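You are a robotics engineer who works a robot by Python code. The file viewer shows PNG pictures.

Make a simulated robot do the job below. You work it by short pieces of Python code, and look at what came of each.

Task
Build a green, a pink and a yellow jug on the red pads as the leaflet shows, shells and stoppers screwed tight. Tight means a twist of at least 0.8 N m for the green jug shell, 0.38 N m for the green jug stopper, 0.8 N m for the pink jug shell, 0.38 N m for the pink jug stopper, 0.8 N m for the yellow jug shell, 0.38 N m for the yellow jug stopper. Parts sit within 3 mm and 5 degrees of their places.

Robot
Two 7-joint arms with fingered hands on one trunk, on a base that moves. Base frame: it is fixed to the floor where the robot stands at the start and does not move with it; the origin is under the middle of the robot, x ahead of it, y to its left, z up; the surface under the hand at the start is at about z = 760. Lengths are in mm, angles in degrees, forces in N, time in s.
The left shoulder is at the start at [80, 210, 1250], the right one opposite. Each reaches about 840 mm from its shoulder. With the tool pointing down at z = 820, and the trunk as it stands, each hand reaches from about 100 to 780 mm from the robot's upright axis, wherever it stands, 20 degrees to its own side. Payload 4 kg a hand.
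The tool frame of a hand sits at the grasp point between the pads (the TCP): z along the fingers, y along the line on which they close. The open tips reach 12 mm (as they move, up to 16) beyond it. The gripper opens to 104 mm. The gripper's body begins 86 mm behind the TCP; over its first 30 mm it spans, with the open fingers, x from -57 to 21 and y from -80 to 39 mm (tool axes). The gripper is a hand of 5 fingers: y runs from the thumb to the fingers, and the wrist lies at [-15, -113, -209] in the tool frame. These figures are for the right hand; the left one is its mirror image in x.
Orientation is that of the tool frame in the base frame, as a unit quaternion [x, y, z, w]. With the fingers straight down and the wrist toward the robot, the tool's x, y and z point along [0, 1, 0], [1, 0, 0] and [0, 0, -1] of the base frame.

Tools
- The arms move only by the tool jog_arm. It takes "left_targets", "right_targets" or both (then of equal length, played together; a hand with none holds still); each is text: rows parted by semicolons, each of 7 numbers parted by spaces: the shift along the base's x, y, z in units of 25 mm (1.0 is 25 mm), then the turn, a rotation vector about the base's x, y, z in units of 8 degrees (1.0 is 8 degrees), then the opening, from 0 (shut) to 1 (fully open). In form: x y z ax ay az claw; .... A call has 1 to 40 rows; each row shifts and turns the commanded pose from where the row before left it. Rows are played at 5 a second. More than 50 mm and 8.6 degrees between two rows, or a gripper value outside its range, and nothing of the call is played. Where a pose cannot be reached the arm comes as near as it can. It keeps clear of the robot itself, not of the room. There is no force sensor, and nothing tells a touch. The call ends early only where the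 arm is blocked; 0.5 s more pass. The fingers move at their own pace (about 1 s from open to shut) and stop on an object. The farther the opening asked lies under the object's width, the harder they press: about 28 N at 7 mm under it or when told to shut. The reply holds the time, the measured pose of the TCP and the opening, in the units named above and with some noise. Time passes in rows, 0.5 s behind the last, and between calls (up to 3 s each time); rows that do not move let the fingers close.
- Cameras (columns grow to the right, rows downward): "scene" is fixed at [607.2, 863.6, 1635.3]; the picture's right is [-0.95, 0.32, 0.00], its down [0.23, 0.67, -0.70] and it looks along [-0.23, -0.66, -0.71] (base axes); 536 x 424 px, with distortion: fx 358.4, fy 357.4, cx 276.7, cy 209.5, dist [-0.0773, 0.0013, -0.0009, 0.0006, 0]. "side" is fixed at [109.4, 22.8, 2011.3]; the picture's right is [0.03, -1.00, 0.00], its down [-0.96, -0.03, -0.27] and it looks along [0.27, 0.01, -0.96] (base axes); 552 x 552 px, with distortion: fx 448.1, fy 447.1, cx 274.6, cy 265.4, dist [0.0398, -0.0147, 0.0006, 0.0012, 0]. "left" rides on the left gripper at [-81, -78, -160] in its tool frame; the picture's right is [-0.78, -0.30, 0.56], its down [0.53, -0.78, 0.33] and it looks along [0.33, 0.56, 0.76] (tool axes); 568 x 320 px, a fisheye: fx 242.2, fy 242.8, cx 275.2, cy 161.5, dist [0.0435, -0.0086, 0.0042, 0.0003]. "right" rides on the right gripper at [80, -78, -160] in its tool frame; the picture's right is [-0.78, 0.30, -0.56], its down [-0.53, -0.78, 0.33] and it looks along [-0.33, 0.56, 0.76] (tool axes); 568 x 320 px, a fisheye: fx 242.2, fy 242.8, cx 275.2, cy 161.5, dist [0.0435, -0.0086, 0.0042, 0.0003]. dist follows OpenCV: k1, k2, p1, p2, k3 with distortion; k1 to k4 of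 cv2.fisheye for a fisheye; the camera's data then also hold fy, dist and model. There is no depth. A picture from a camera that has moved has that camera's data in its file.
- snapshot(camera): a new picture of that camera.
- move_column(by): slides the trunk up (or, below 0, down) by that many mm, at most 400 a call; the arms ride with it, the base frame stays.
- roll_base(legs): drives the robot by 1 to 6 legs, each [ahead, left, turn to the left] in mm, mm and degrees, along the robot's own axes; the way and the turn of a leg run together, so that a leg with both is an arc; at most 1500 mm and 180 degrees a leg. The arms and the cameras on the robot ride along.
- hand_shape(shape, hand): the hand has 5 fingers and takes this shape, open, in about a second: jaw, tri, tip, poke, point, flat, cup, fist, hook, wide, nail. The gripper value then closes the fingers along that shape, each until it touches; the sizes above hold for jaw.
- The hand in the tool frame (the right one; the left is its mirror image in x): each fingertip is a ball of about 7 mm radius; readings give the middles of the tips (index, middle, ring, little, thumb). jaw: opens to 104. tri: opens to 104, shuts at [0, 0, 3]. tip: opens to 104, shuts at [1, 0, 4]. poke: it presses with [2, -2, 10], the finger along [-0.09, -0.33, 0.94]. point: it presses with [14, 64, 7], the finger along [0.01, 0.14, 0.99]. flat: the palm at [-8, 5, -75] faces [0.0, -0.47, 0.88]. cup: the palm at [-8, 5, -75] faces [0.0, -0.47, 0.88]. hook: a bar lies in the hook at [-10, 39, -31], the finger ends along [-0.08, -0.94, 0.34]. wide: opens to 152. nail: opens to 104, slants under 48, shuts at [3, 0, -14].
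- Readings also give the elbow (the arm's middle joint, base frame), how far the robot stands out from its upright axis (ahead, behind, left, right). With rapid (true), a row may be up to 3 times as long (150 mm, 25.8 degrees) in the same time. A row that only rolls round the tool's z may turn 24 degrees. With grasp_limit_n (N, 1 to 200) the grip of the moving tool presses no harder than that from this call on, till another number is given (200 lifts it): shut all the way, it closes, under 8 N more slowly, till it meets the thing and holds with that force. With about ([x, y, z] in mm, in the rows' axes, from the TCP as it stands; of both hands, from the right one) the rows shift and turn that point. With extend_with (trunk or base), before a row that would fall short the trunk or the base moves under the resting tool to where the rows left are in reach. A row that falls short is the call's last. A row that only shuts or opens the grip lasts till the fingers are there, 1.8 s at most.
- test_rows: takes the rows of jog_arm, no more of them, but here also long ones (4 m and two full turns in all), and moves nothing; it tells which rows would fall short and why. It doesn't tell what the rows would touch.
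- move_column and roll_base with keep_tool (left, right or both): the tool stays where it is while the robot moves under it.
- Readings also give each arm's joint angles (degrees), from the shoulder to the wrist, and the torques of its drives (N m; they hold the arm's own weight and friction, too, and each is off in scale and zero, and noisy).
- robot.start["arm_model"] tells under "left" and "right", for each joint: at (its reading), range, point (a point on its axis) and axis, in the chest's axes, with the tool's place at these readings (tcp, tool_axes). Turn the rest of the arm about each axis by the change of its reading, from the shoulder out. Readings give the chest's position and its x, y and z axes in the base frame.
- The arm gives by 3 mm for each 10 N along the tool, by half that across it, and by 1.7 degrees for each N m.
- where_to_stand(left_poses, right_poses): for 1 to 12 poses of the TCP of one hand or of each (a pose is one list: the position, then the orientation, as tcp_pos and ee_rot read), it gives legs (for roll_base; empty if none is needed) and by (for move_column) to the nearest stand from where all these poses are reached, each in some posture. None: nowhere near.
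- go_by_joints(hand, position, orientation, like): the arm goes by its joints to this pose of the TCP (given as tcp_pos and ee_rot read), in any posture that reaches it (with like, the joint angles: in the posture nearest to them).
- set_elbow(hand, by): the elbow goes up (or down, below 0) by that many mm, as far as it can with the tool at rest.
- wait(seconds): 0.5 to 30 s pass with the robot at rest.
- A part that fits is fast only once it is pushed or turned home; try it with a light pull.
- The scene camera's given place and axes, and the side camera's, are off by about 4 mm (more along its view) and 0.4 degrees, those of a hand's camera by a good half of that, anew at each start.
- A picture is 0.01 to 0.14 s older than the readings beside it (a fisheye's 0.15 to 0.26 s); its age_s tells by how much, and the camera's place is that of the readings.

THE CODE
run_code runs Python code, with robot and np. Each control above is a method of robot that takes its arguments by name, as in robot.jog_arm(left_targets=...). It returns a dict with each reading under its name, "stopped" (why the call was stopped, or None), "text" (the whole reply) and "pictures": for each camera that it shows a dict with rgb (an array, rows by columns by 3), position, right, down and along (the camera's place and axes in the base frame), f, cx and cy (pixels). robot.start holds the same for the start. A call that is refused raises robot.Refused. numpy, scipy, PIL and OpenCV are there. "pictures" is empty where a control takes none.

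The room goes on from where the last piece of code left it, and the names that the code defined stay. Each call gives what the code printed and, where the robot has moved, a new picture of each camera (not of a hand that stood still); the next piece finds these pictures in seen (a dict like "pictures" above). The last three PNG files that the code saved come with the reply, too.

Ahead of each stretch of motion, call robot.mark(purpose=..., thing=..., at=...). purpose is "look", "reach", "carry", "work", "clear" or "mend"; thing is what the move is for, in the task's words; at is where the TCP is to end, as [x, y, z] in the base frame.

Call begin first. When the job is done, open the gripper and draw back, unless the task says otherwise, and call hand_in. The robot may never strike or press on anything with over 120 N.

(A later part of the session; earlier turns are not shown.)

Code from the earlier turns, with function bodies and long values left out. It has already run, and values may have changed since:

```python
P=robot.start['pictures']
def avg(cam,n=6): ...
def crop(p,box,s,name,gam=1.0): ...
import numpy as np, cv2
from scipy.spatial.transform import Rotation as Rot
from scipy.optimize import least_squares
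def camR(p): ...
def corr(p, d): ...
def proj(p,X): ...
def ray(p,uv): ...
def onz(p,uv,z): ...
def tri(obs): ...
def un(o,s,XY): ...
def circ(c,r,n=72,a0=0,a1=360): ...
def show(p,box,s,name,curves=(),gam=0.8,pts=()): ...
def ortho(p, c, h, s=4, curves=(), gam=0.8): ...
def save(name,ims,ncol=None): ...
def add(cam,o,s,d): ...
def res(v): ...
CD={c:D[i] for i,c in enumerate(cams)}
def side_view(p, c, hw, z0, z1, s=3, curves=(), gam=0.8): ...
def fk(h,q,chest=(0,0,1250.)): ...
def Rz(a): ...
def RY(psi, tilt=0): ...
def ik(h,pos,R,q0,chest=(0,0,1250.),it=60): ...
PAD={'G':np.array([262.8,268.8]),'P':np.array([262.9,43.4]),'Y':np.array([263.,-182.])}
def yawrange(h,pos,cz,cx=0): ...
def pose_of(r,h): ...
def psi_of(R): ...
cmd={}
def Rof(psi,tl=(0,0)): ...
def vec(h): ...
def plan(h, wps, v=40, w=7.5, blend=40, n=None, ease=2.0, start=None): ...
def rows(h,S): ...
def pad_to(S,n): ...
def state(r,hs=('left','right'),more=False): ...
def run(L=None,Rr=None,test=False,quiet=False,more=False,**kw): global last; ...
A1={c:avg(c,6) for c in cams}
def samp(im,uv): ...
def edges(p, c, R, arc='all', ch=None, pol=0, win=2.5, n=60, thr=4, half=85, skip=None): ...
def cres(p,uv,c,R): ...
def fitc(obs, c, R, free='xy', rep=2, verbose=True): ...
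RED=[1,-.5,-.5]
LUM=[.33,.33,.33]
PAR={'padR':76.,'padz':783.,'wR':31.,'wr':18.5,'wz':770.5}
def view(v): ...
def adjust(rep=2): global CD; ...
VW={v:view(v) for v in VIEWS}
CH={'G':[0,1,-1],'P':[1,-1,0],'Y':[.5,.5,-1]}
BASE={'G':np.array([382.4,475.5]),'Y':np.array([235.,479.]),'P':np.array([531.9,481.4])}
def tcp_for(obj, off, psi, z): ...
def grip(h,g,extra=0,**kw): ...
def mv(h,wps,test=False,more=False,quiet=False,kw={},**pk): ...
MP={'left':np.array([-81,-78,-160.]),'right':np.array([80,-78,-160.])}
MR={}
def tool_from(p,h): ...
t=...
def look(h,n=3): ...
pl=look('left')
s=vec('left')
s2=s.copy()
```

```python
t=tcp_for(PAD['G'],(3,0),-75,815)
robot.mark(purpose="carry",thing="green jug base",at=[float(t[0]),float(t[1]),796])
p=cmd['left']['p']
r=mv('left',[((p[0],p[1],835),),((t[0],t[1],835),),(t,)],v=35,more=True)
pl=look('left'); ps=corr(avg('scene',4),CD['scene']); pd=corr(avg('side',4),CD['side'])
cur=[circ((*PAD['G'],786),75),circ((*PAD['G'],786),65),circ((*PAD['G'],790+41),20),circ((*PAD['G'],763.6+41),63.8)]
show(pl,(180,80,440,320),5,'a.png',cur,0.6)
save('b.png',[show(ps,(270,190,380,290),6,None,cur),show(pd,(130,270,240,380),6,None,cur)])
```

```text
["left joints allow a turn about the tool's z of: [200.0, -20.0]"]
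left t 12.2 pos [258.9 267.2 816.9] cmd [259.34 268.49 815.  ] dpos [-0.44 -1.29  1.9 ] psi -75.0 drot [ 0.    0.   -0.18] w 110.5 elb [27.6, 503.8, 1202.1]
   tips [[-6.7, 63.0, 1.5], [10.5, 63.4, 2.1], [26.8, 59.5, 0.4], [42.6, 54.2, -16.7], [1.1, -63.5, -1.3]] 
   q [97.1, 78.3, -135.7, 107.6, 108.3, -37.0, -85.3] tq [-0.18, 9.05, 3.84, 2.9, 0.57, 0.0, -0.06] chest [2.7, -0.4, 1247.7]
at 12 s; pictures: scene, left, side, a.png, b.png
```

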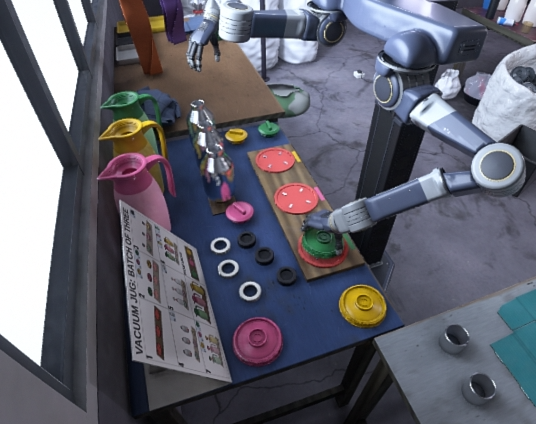

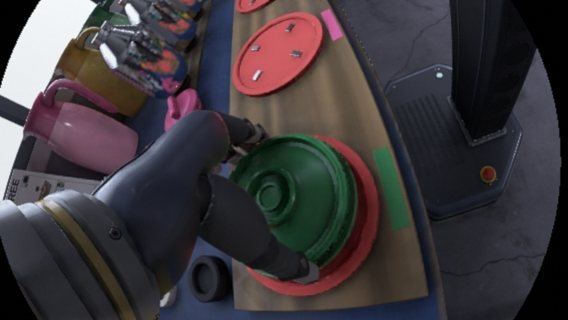

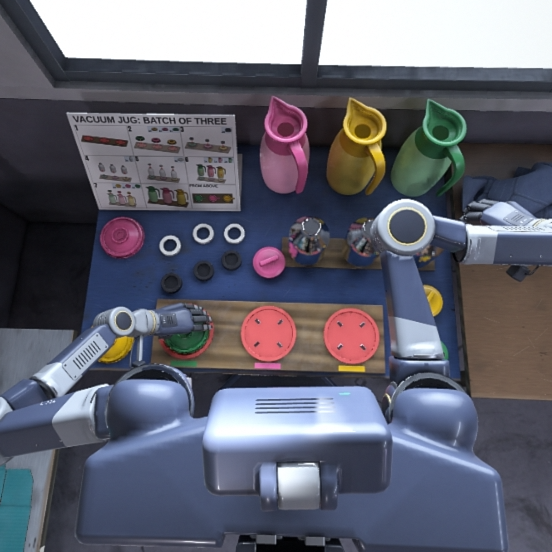

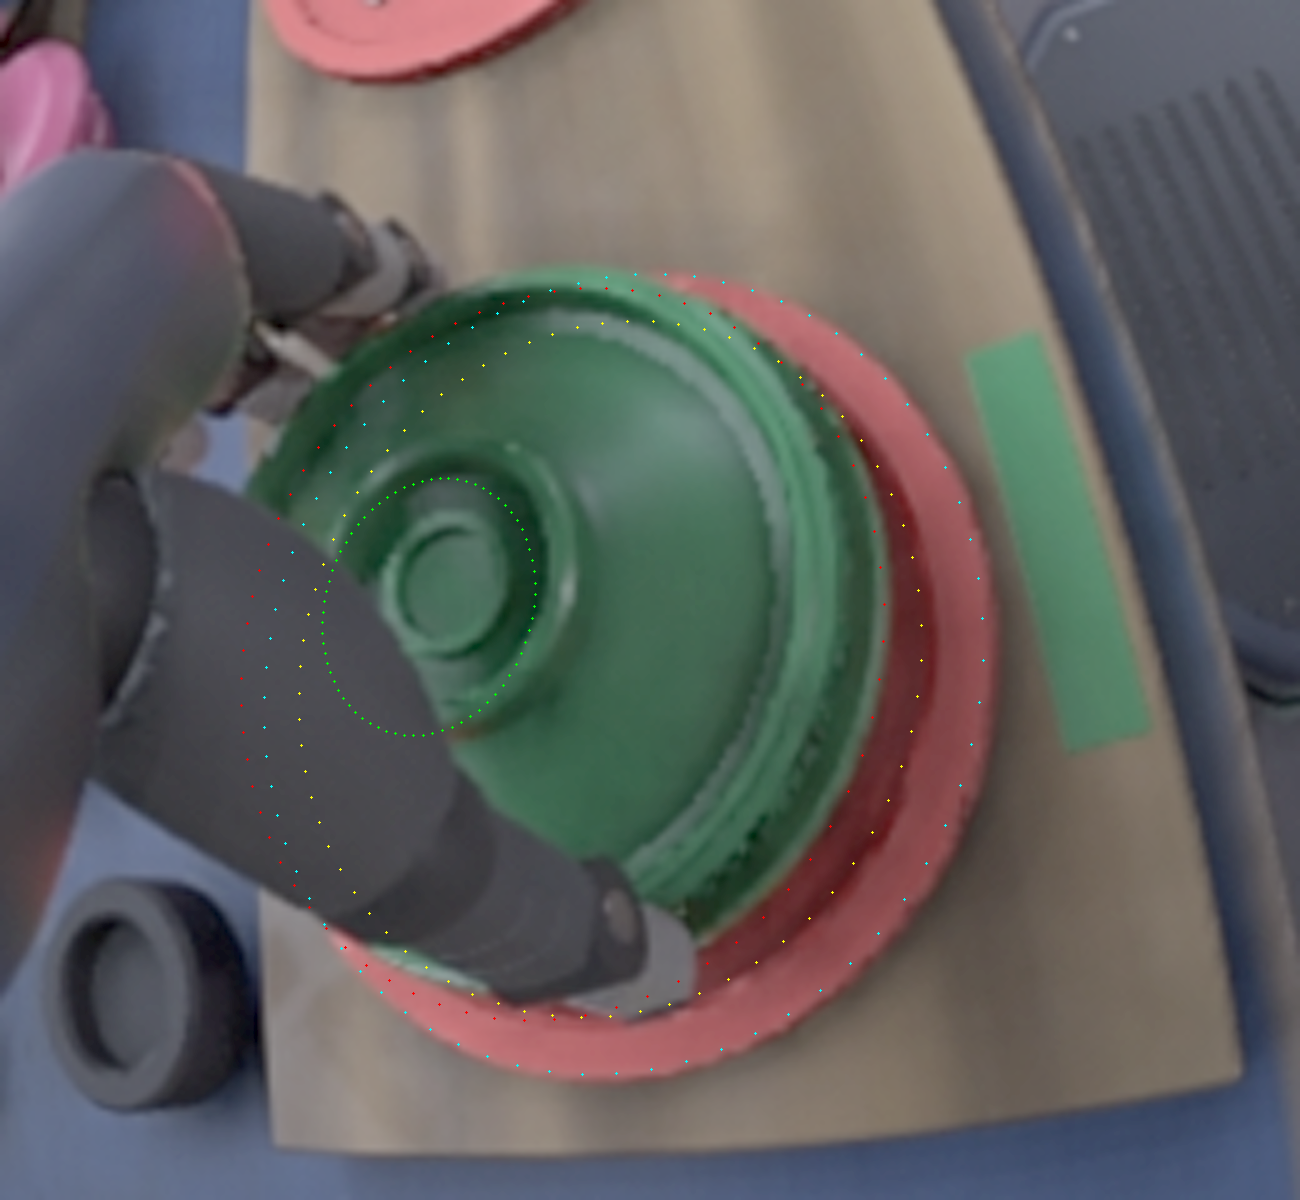

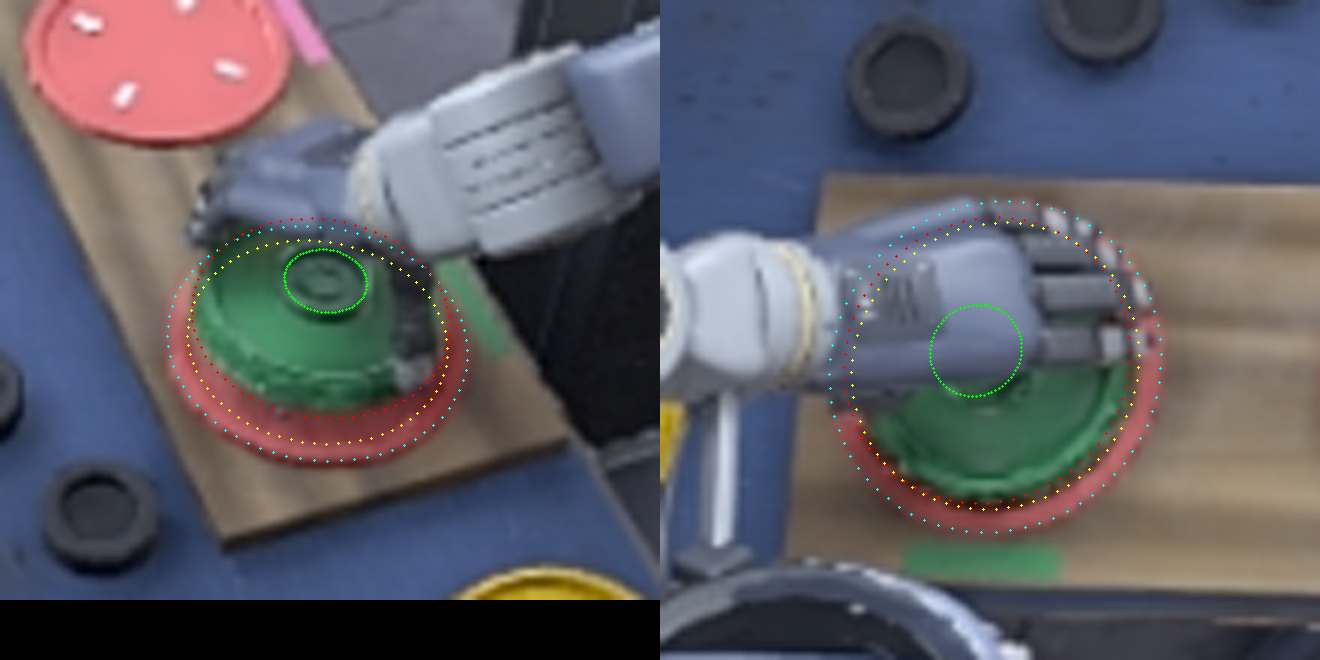

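```python
lib3=r'''
def inobj(p,pose):
    # camera as seen from the object's frame; pose=(x,y,z,tx,ty)
    R=Rot.from_rotvec(np.radians([pose[3],pose[4],0])).as_matrix(); q=dict(p)
    q['position']=R.T@(p['position']-np.asarray(pose[:3]))
    for k in('right','down','along'): q[k]=R.T@p[k]
    return q
def ocirc(pose,z,r,n=72):
    R=Rot.from_rotvec(np.radians([pose[3],pose[4],0])).as_matrix(); return circ((0,0,z),r,n)@R.T+np.asarray(pose[:3])
def fitobj(obs,pose,sg=(50,50,50,5,5),rep=3,verbose=True,wins=None):
    # obs: (picture,z,r,kw) in the object's frame
    p0=np.array(pose,float); pose=p0.copy(); sg=np.array(sg,float)
    for it in range(rep):
        E=[]
        for p,z,r,kw in obs:
            kw=dict(kw)
            if wins: kw['win']=wins[min(it,len(wins)-1)]
            E.append(edges(inobj(p,pose),(0,0,z),r,**kw))
        def fe(v): return np.concatenate([cres(inobj(p,v),uv,np.array([0,0,z]),r) for (p,z,r,kw),uv in zip(obs,E) if len(uv)])
        def f(v):
            o=fe(v)/.4; return np.r_[np.sign(o)*np.sqrt(np.log1p(o*o))*.6,(v-p0)/sg]
        s=least_squares(f,pose); pose=s.x
    r=fe(pose); sd=np.sqrt(np.diag(np.linalg.inv(s.jac.T@s.jac)))
    if verbose: print('pose',pose,'sd',sd,'n',[len(e) for e in E],'med %.2f'%np.median(np.abs(r)),'inl %.2f'%np.mean(np.abs(r)<.7))
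    return pose,E
def localize(p,obs,sg=(1.2,1.2,1.2,.12,.12,.12),rep=2,verbose=True):
    # obs: (centre,R,kw) known level circles; corrects the picture's place
    d=np.zeros(6); sg=np.array(sg)
    for it in range(rep):
        q=corr(p,d); E=[edges(q,c,R,**kw) for c,R,kw in obs]
        def fe(v):
            q=corr(p,v); return np.concatenate([cres(q,uv,np.array(c,float),R) for (c,R,kw),uv in zip(obs,E) if len(uv)])
        def f(v):
            o=fe(v)/.4; return np.r_[np.sign(o)*np.sqrt(np.log1p(o*o))*.6,v/sg]
        d=least_squares(f,d).x
    r=fe(d); q=corr(p,d)
    if verbose: print('loc',q['position']-p['position'],d[3:],'n',[len(e) for e in E],'med %.2f'%np.median(np.abs(r)),'inl %.2f'%np.mean(np.abs(r)<.7))
    return q
'''
open('lib3.py','w').write(lib3); exec(lib3)
ST={'l_hoverG':pl}
handmask=lambda uv:(uv[:,0]<262)&(uv[:,1]>110)|((uv[:,1]>205)&(uv[:,0]<320)&(uv[:,1]<285)&(uv[:,1]-205>(uv[:,0]-258)*0.85))
PADKW=dict(ch=RED,pol=-1,thr=8)
def padobs(ks,**kw): return [((*PAD[k],PAR['padz']),PAR['padR'],dict(arc='all',ch=[1,0,0],pol=-1,thr=8,**kw)) for k in ks]
for k in 'GP': fitc([(pl,0,0,dict(arc='all',ch=RED,pol=-1,thr=12,win=3))],(*PAD[k],786),75.1,'xy')
# radial profile of the yellow base from the earlier close view
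def polar(p,c,z,r1,s=8):
    a=np.radians(np.arange(0,360,1.)); r=np.arange(0,r1,1/s)
    X=np.stack([c[0]+r[:,None]*np.cos(a),c[1]+r[:,None]*np.sin(a),z+0*r[:,None]*a],-1)
    uv=proj(p,X).astype(np.float32); return cv2.resize(cv2.remap(p['rgb'],uv[...,0],uv[...,1],cv2.INTER_CUBIC),None,fx=2,fy=1)
for nm,z,r,kw in [('small ring in',787,9.5,dict(arc='far',ch=LUM,pol=1,win=1.5)),('small ring out',787,11.5,dict(arc='near',ch=LUM,pol=-1,win=1.5)),('boss in',789,20,dict(arc='far',ch=LUM,pol=1,win=1.5)),('rim in',780,55,dict(arc='far',ch=LUM,pol=1,win=2.5))]:
    for k in 'GY':
        print(nm,k,end=' '); fitc([(VW['left1'],0,0,kw)],(*BASE[k],z),r,'zr',3)
save('a.png',[ortho(pl,(*PAD['G'],831),75,5,gam=.6),ortho(pl,(*PAD['G'],805),75,5,gam=.6)])
```

```text
fit {'x': 260.79, 'y': 270.43, 'z': 786.0, 'r': 75.1} n [36] med 0.20 inl 0.86
fit {'x': 261.05, 'y': 44.57, 'z': 786.0, 'r': 75.1} n [60] med 0.13 inl 0.98
small ring in G fit {'x': 382.4, 'y': 475.5, 'z': 787.02, 'r': 9.17} n [29] med 0.14 inl 1.00
small ring in Y fit {'x': 235.0, 'y': 479.0, 'z': 788.37, 'r': 8.65} n [29] med 0.01 inl 1.00
small ring out G fit {'x': 382.4, 'y': 475.5, 'z': 784.98, 'r': 10.5} n [29] med 0.13 inl 0.90
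small ring out Y fit {'x': 235.0, 'y': 479.0, 'z': 788.46, 'r': 11.63} n [29] med 0.00 inl 1.00
boss in G fit {'x': 382.4, 'y': 475.5, 'z': 790.63, 'r': 19.98} n [29] med 0.24 inl 1.00
boss in Y fit {'x': 235.0, 'y': 479.0, 'z': 790.48, 'r': 20.18} n [29] med 0.12 inl 0.97
rim in G fit {'x': 382.4, 'y': 475.5, 'z': 780.27, 'r': 54.06} n [29] med 0.13 inl 1.00
rim in Y fit {'x': 235.0, 'y': 479.0, 'z': 780.1, 'r': 54.25} n [27] med 0.12 inl 0.93
at 12 s; pictures: a.png
```

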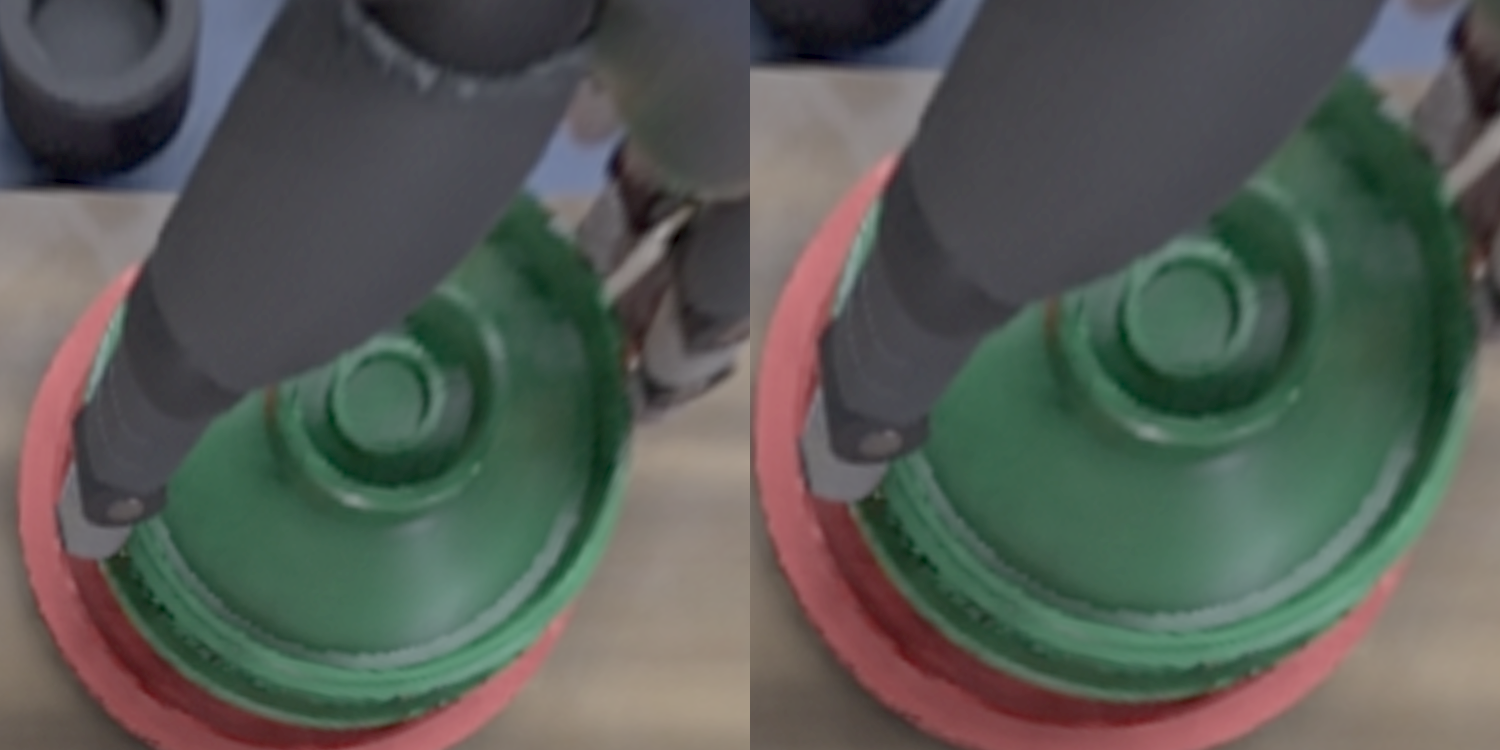

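```python
TZ=761.
def padobs(ks): return [((*PAD[k],PAR['padz']),PAR['padR'],dict(arc='all',ch=RED,pol=-1,thr=12,win=3)) for k in ks]
for v in ['left0','left1','side1','scene1','right1']:
    print(v,end=' '); fitc([(VW[v],0,0,dict(arc='all',ch=RED,pol=-1,thr=12,win=3))],(*PAD['G' if v!='right1' else 'Y'],786),75.1,'xyr')
ql=localize(pl,padobs('GP'))
print('tcp',tool_from(corr(ql,-CD['left']),'left')[0],cmd['left']['p'])
GR=[-1,1,0]
def baseobs(q,k,others=()):
    ch={'G':[-1,1,0],'P':[0,-1,1],'Y':[0,1,-1]}[k]
    o=[(q,2.6,63.8,dict(arc='near',ch=ch,pol=-1,half=75,n=90,thr=6)),(q,16,60.5,dict(arc=(-105,-75),ch=None,n=120)),
       (q,26,9.3,dict(arc='far',ch=LUM,pol=1,n=24))]
    for p in others: o+=[(p,2.6,63.8,dict(arc='near',ch=ch,pol=-1,half=75,n=60,thr=6))]
    return o
ob=baseobs(ql,'G',[ps,pd])
pose,E=fitobj(ob,(*(PAD['G']+[-2,-2]),802,0,0),sg=(5,5,3,2,2),wins=[3,2,1.5])
print('rel',pose[:2]-PAD['G'])
cur=[ocirc(pose,2.6,63.8),ocirc(pose,19,54.2),ocirc(pose,19,58),ocirc(pose,29.5,20),ocirc(pose,26,9.3,24),circ((*PAD['G'],786),75)]
show(ql,(200,110,400,310),6,'a.png',cur,0.6,pts=np.concatenate(E[:3]))
```

```text
left0 fit {'x': 262.07, 'y': 269.43, 'z': 786.0, 'r': 75.46} n [41] med 0.10 inl 1.00
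left1 fit {'x': 262.13, 'y': 269.44, 'z': 786.0, 'r': 75.24} n [60] med 0.13 inl 1.00
side1 fit {'x': 261.96, 'y': 269.16, 'z': 786.0, 'r': 75.46} n [60] med 0.02 inl 1.00
scene1 fit {'x': 262.15, 'y': 269.7, 'z': 786.0, 'r': 75.79} n [60] med 0.12 inl 1.00
right1 fit {'x': 262.32, 'y': -181.55, 'z': 786.0, 'r': 75.39} n [60] med 0.12 inl 1.00
loc [ 1.42 -1.12 -0.35] [0.   0.02 0.03] n [35, 60] med 0.12 inl 0.93
tcp [258.68 267.95 816.08] [259.34 268.49 815.  ]
pose [263.11 265.09 800.09   2.24  -1.95] sd [0.26 0.23 0.42 0.42 0.76] n [32, 8, 11, 23, 22] med 0.24 inl 0.92
rel [ 0.87 -4.18]
at 12 s; pictures: a.png
```

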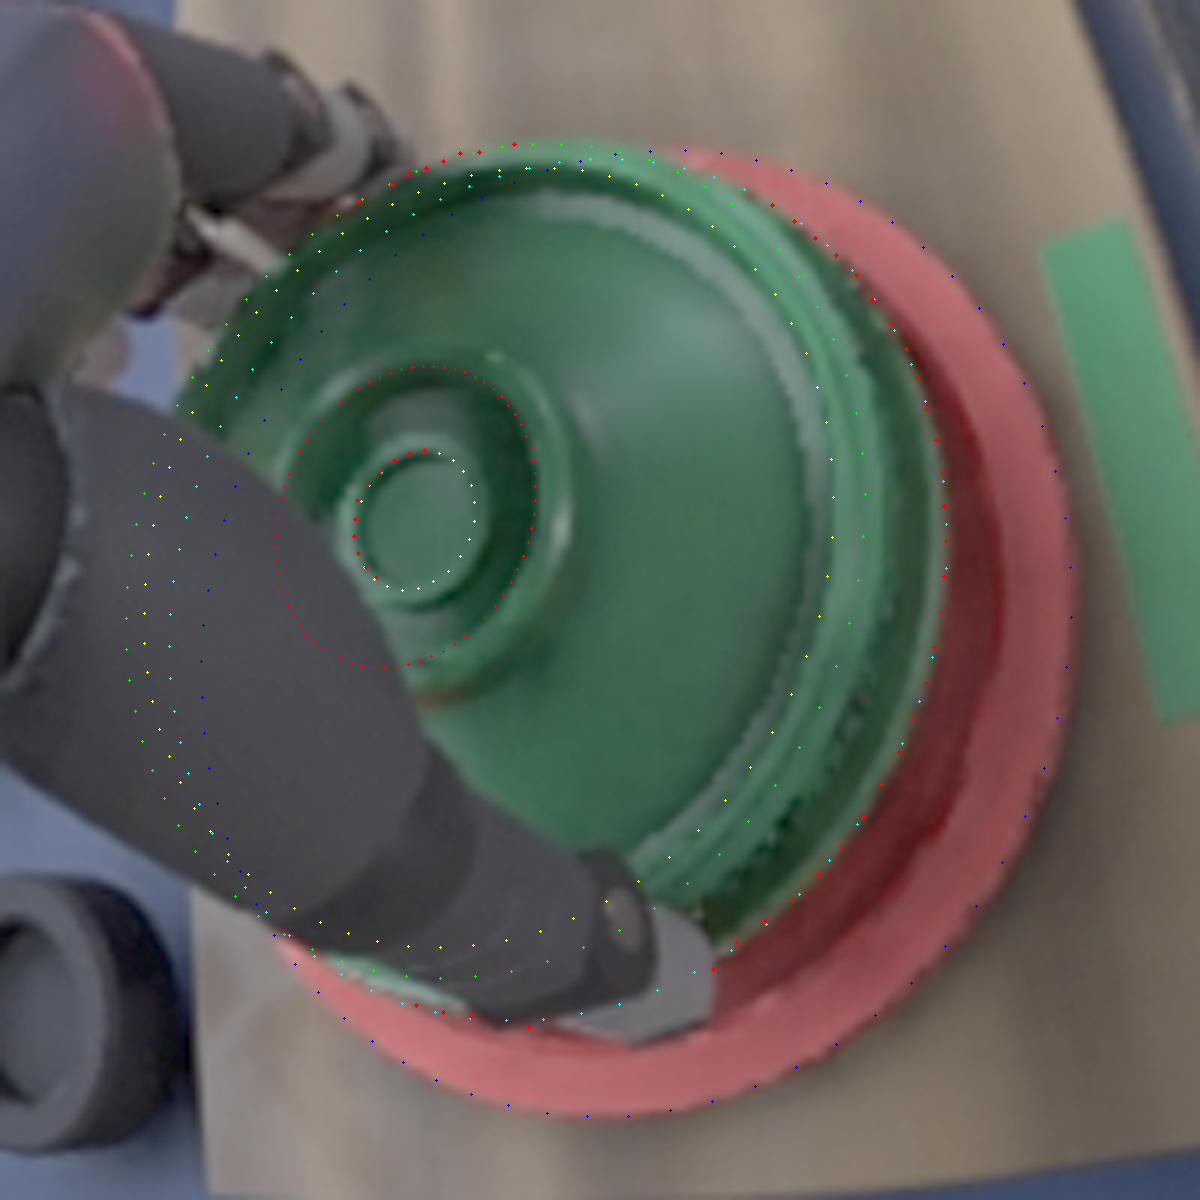

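```python
def place_cmd(h,pose,tgt,dtilt):
    # new TCP so that the object's origin (pose) goes to tgt while the tool tilts by dtilt
    c=cmd[h]; R=Rot.from_rotvec(np.radians([dtilt[0],dtilt[1],0])).as_matrix()
    return np.array(tgt)+R@(c['p']-np.array(pose[:3])), c['tl']+np.array(dtilt)
t,tl=place_cmd('left',pose,(*PAD['G'],779),(-1.8,0.9)); print(t,tl)
r=mv('left',[((t[0],t[1],t[2]+13),None,None,tl),(t,)],v=6,blend=3,more=True)
pl=look('left'); ps=corr(avg('scene',4),CD['scene']); pd=corr(avg('side',4),CD['side']); ST['l_placeG']=pl
ql=localize(pl,padobs('GP')); print('tcp',tool_from(corr(ql,-CD['left']),'left')[0],cmd['left']['p'])
pose,E=fitobj(baseobs(ql,'G',[ps,pd]),(*PAD['G'],782,0,0),sg=(5,5,3,2,2),wins=[3,2,1.5]); print('rel',pose[:2]-PAD['G'])
cur=[ocirc(pose,2.6,63.8),ocirc(pose,19,54.2),ocirc(pose,19,58),ocirc(pose,29.5,20),ocirc(pose,26,9.3,24),circ((*PAD['G'],786),75)]
show(ql,(200,110,400,310),6,'a.png',cur,0.6)
```

```text
[258.7  273.14 793.85] [-1.8  0.9]
["left joints allow a turn about the tool's z of: [190.0, -30.0]"]
left t 13.9 pos [257.6 272.2 799.6] cmd [258.7  273.14 793.85] dpos [-1.1  -0.94  5.75] psi -75.0 drot [ 0.04  0.14 -0.17] w 108.8 elb [25.5, 496.6, 1179.9]
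   tips [[-5.0, 65.0, 1.2], [10.6, 64.0, 2.0], [26.8, 59.2, 0.5], [42.6, 54.2, -16.7], [0.0, -63.1, -0.4]] 
   q [97.8, 74.5, -135.3, 102.4, 110.8, -40.4, -89.9] tq [-0.13, 8.22, 1.31, 1.26, -0.05, -0.19, -0.2] chest [2.2, -0.9, 1247.9]
loc [0.54 0.6  2.19] [0.04 0.07 0.09] n [36, 60] med 0.13 inl 0.96
tcp [258.79 272.2  800.2 ] [258.7  273.14 793.85]
pose [263.15 270.88 783.67   1.57  -0.81] sd [0.26 0.21 0.39 0.42 0.8 ] n [32, 9, 12, 25, 20] med 0.24 inl 0.93
rel [0.92 1.61]
at 14 s; pictures: scene, left, side, a.png
```

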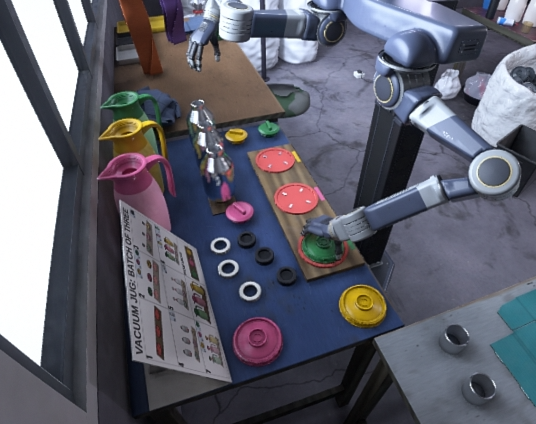

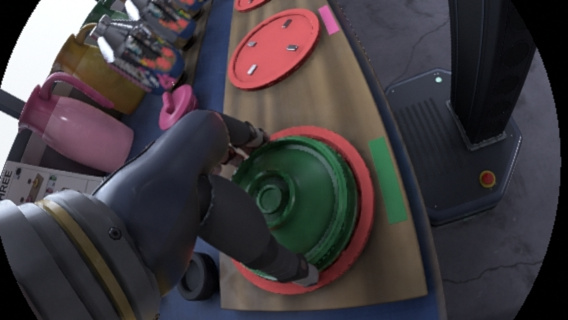

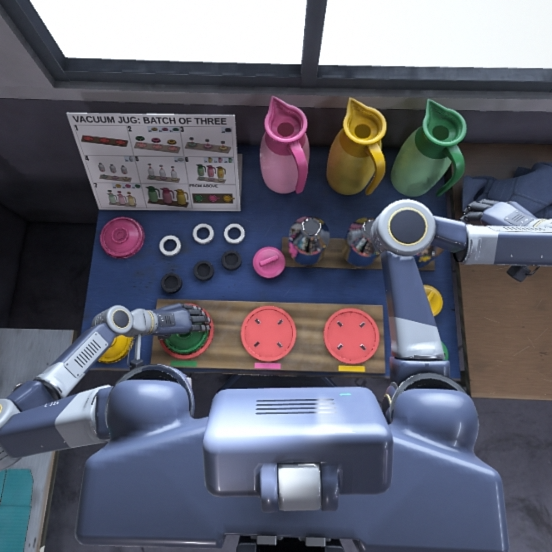

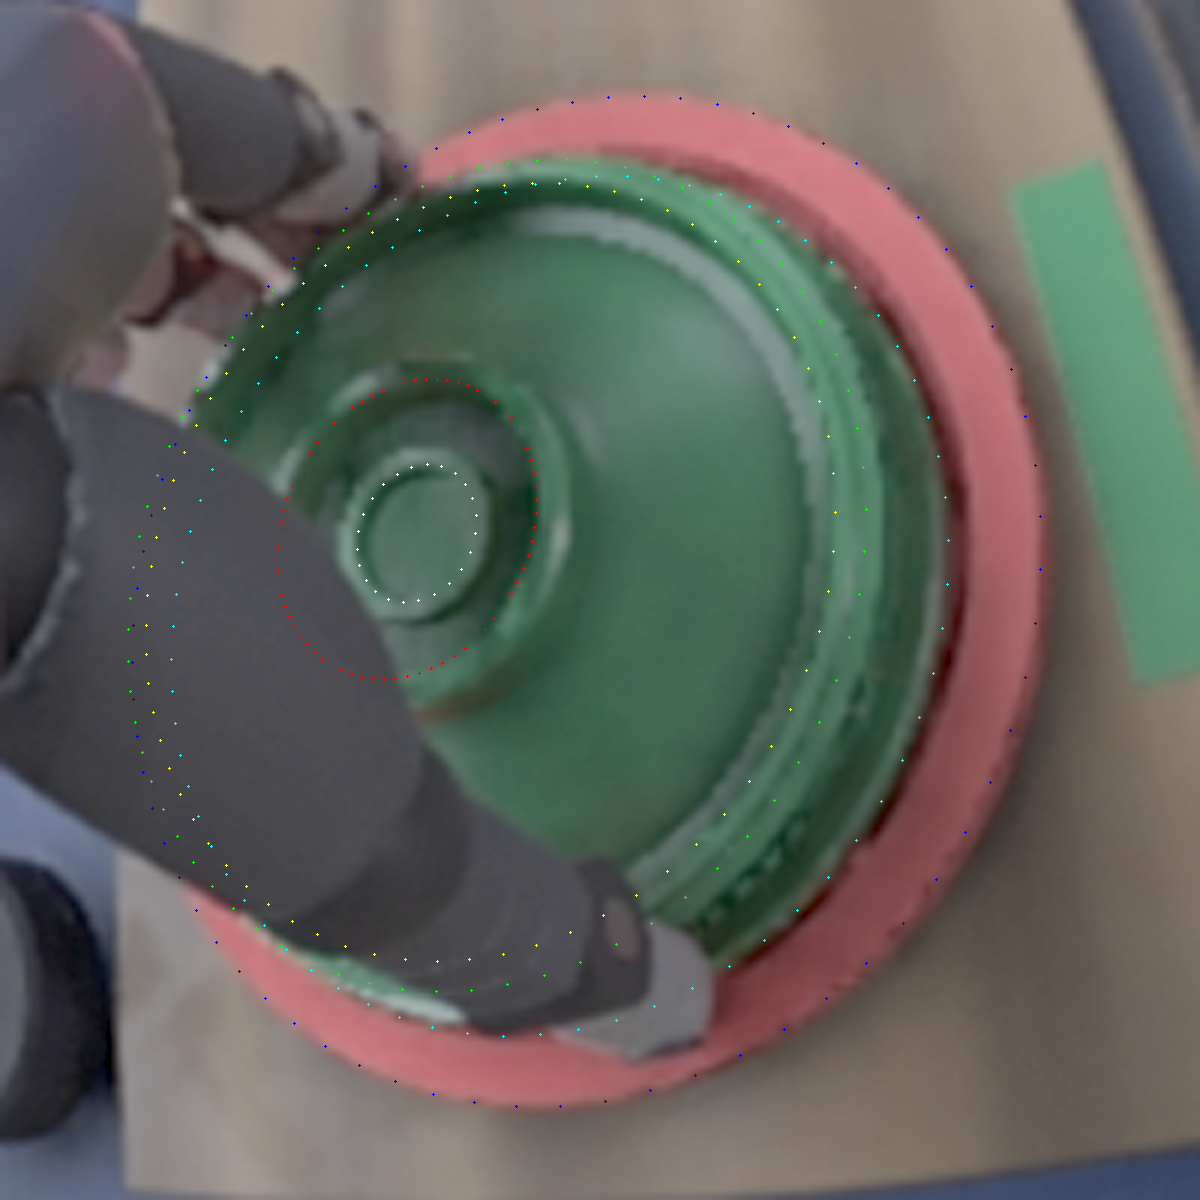

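```python
save('a.png',[ortho(ql,(*PAD['G'],786),85,5,gam=.6,curves=[circ((*PAD['G'],786),65)]),ortho(ps,(*PAD['G'],786),85,5,gam=.6,curves=[circ((*PAD['G'],786),65)])])
q0=localize(ST['l_hoverG'],padobs('GP'),verbose=False)
show(ql,(220,0,330,95),12,'b.png',[circ((*PAD['P'],786),65),circ((*PAD['P'],782),65)],0.8)
show(VW['left1'],(315,0,430,90),12,'c.png',[circ((*PAD['G'],786),65),circ((*PAD['G'],782),65)],0.8)
```

```text
at 14 s; pictures: a.png, b.png, c.png
```

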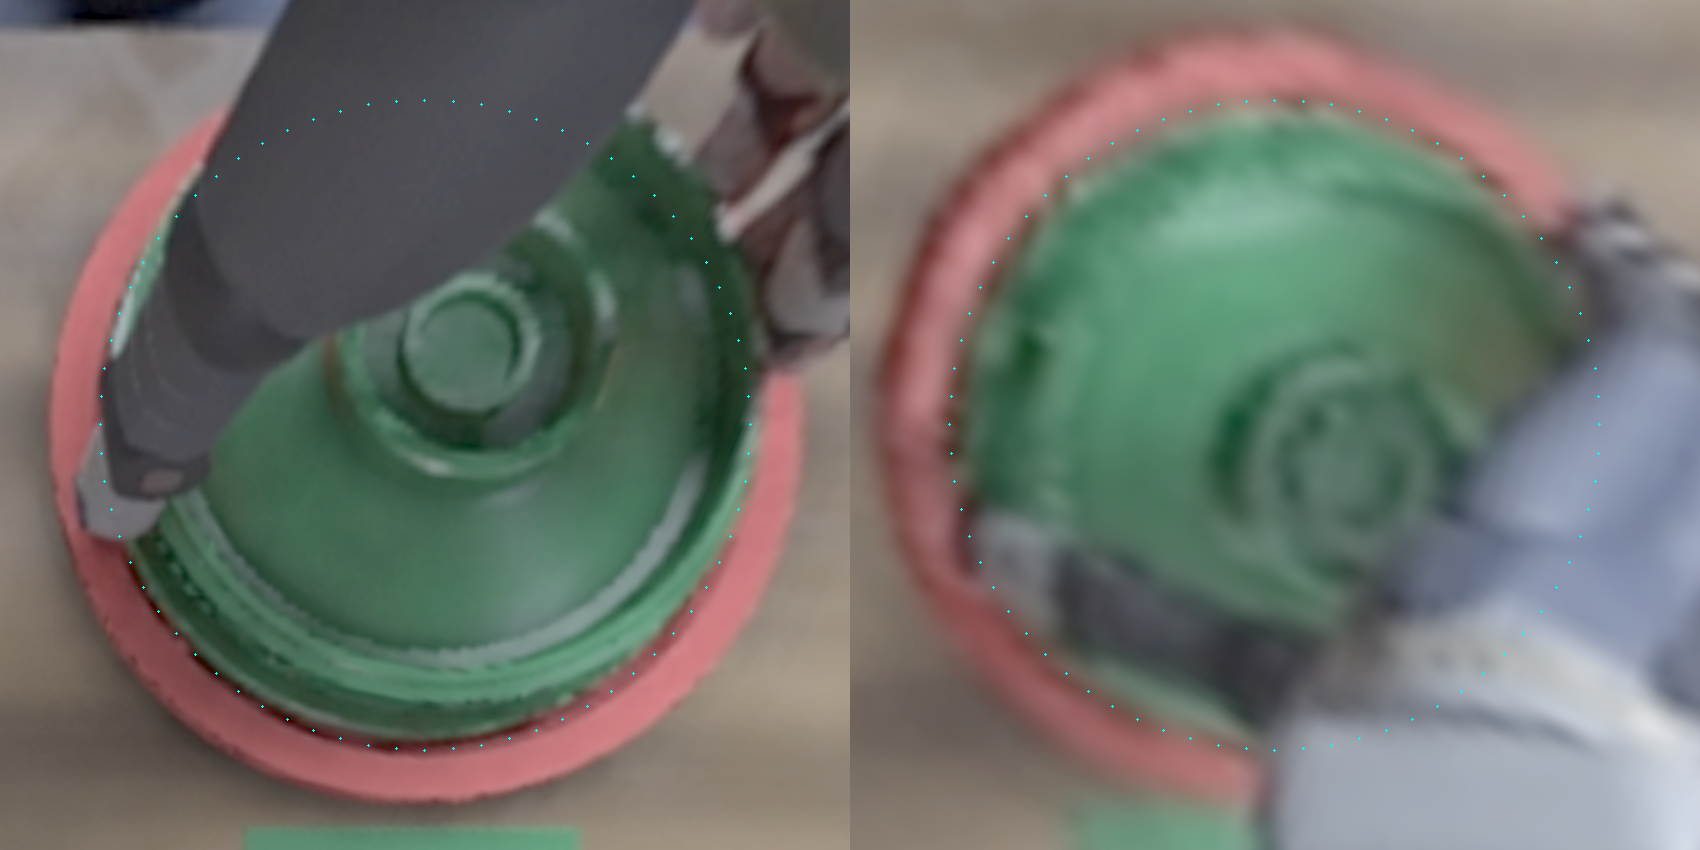

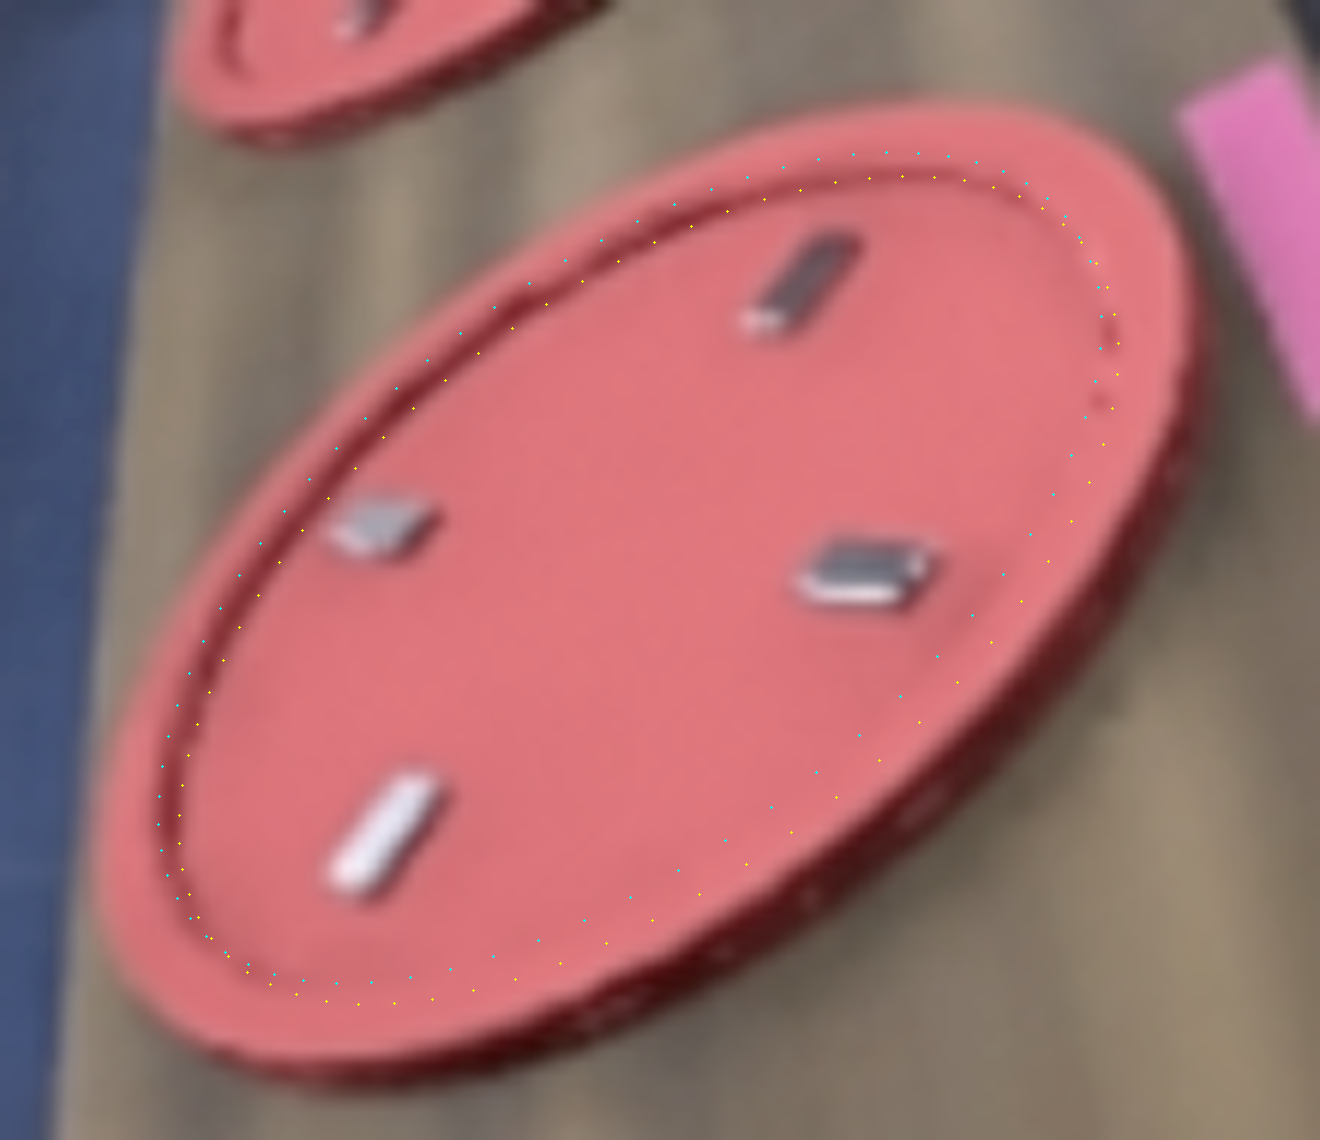

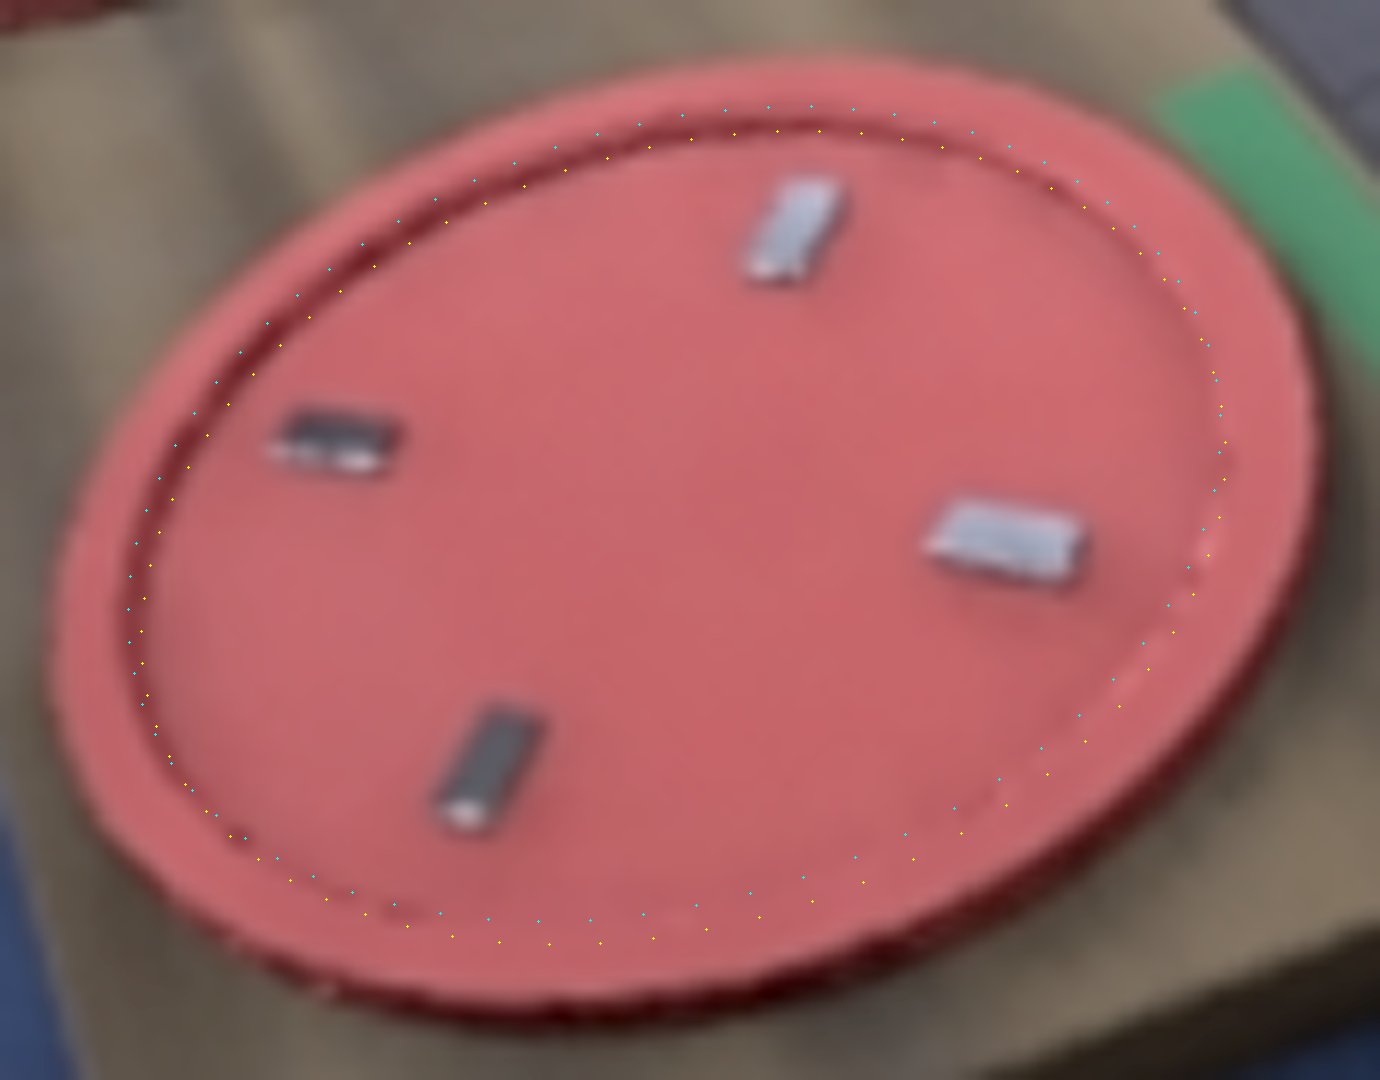

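```python
robot.mark(purpose="work",thing="green jug base",at=[258,272,797])
p=cmd['left']['p']
r=mv('left',[(p+[-0.7,-1.4,-4],)],v=2,more=True)
def checkbase(k,z0=783,pads='GP',save_=True,others=True):
    global pl,ps,pd,ql
    pl=look('left'); ps=corr(avg('scene',4),CD['scene']); pd=corr(avg('side',4),CD['side'])
    ql=localize(pl,padobs(pads)); tcp=tool_from(corr(ql,-CD['left']),'left')[0]; print('tcp',tcp,cmd['left']['p'],'d',tcp-cmd['left']['p'])
    pose,E=fitobj(baseobs(ql,k,[ps,pd] if others else []),(*PAD[k],z0,0,0),sg=(5,5,3,2,2),wins=[4,2.5,1.5,1.5],rep=4); print('rel',pose[:2]-PAD[k],'below tcp',tcp[2]-pose[2])
    cur=[ocirc(pose,2.6,63.8),ocirc(pose,19,54.2),ocirc(pose,19,58),ocirc(pose,29.5,20),ocirc(pose,26,9.3,24),circ((*PAD[k],786),75)]
    if save_: show(ql,(200,110,400,310),4,'a.png',cur,0.6)
    return pose
pose=checkbase('G')
```

```text
["left joints allow a turn about the tool's z of: [190.0, -30.0]"]
left t 15.4 pos [258.1 272.2 799.1] cmd [258.   271.74 789.85] dpos [0.1  0.46 9.25] psi -75.0 drot [ 0.19 -0.07  0.17] w 100.0 elb [24.1, 498.8, 1183.6]
   tips [[-5.2, 63.9, -0.3], [10.6, 64.0, 2.0], [28.7, 59.5, 1.2], [42.6, 54.2, -16.7], [-0.2, -63.2, 0.3]] 
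   q [98.1, 74.4, -135.5, 102.5, 110.3, -40.0, -89.9] tq [-1.89, 6.08, -1.26, 1.74, -0.09, -0.15, -0.01] chest [2.1, 1.0, 1247.7]
loc [ 0.97 -0.5   0.51] [ 0.2  -0.01  0.  ] n [36, 60] med 0.14 inl 0.96
tcp [257.99 271.98 798.5 ] [258.   271.74 789.85] d [-0.02  0.24  8.66]
pose [261.95 270.58 783.2    1.41   0.45] sd [0.27 0.25 0.41 0.43 0.79] n [24, 9, 11, 25, 20] med 0.19 inl 0.85
rel [-0.29  1.31] below tcp 15.29892146373254
at 15 s; pictures: scene, left, side, a.png
```

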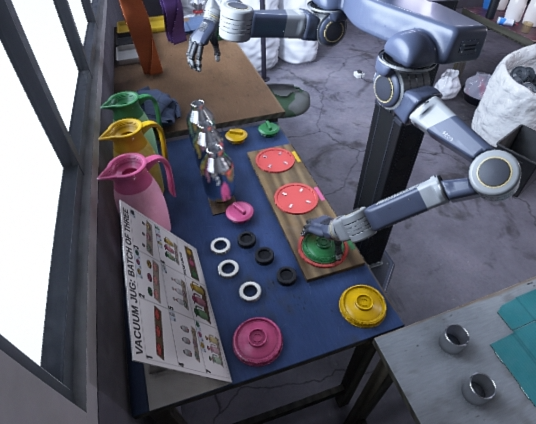

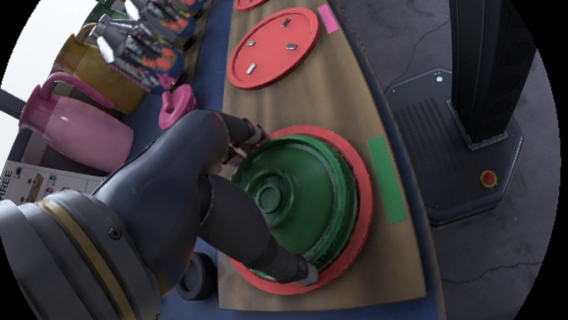

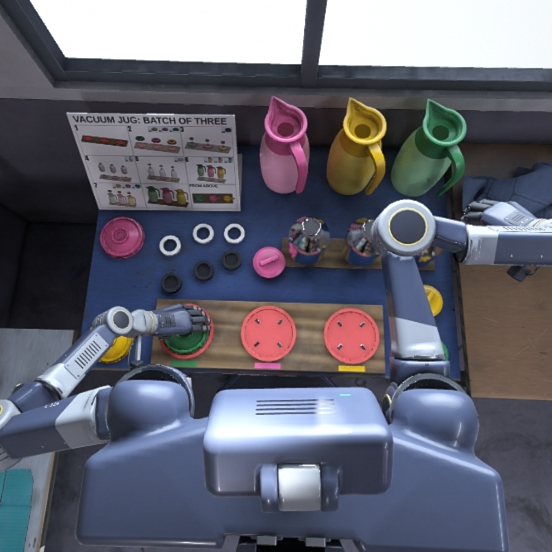

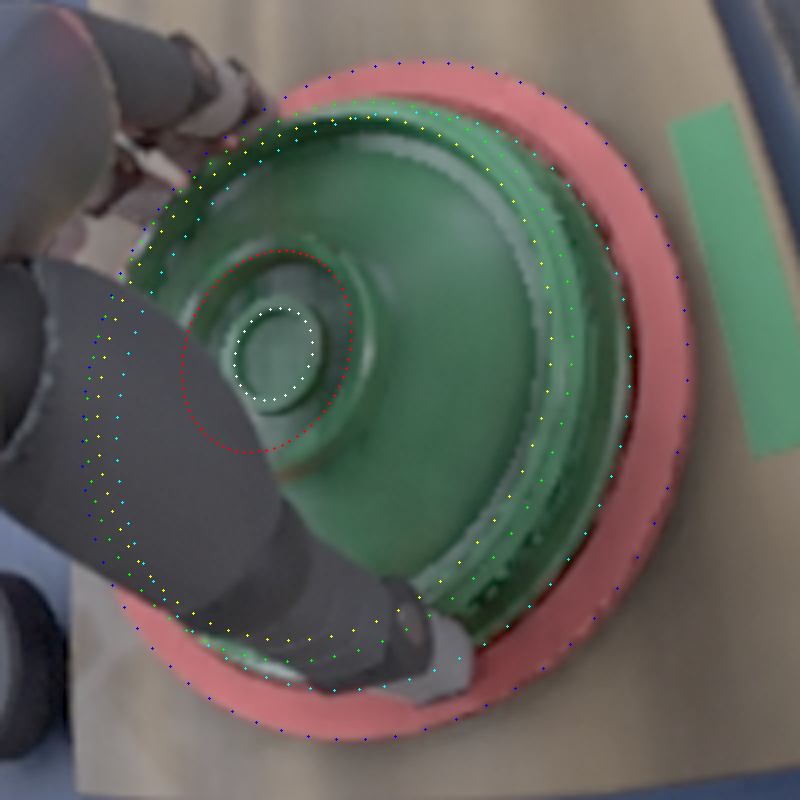

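```python
p=cmd['left']['p']
r=mv('left',[((p[0],p[1],803),)],v=5,more=True)
pose=checkbase('G',785)
```

```text
["left joints allow a turn about the tool's z of: [190.0, -30.0]"]
left t 16.9 pos [256.4 270.  805.1] cmd [258.   271.74 803.  ] dpos [-1.6  -1.74  2.1 ] psi -75.0 drot [-0.07  0.12 -0.05] w 107.7 elb [23.4, 496.9, 1184.4]
   tips [[-5.9, 62.4, 1.2], [10.8, 63.0, 3.2], [27.7, 58.2, -0.1], [42.6, 54.2, -16.7], [-1.5, -61.6, 0.4]] 
   q [98.6, 75.1, -135.2, 103.8, 110.3, -40.5, -89.4] tq [-0.98, 9.57, 3.88, 3.37, 0.55, 0.08, 0.03] chest [1.9, 0.2, 1247.3]
loc [-0.09  0.61 -0.68] [ 0.02  0.07 -0.02] n [35, 60] med 0.13 inl 0.96
tcp [256.29 270.82 804.43] [258.   271.74 803.  ] d [-1.71 -0.93  1.43]
pose [260.74 270.61 787.93   3.12  -3.  ] sd [0.26 0.2  0.4  0.45 0.76] n [30, 9, 12, 25, 18] med 0.25 inl 0.90
rel [-1.5   1.34] below tcp 16.499101722701198
at 17 s; pictures: scene, left, side, a.png
```

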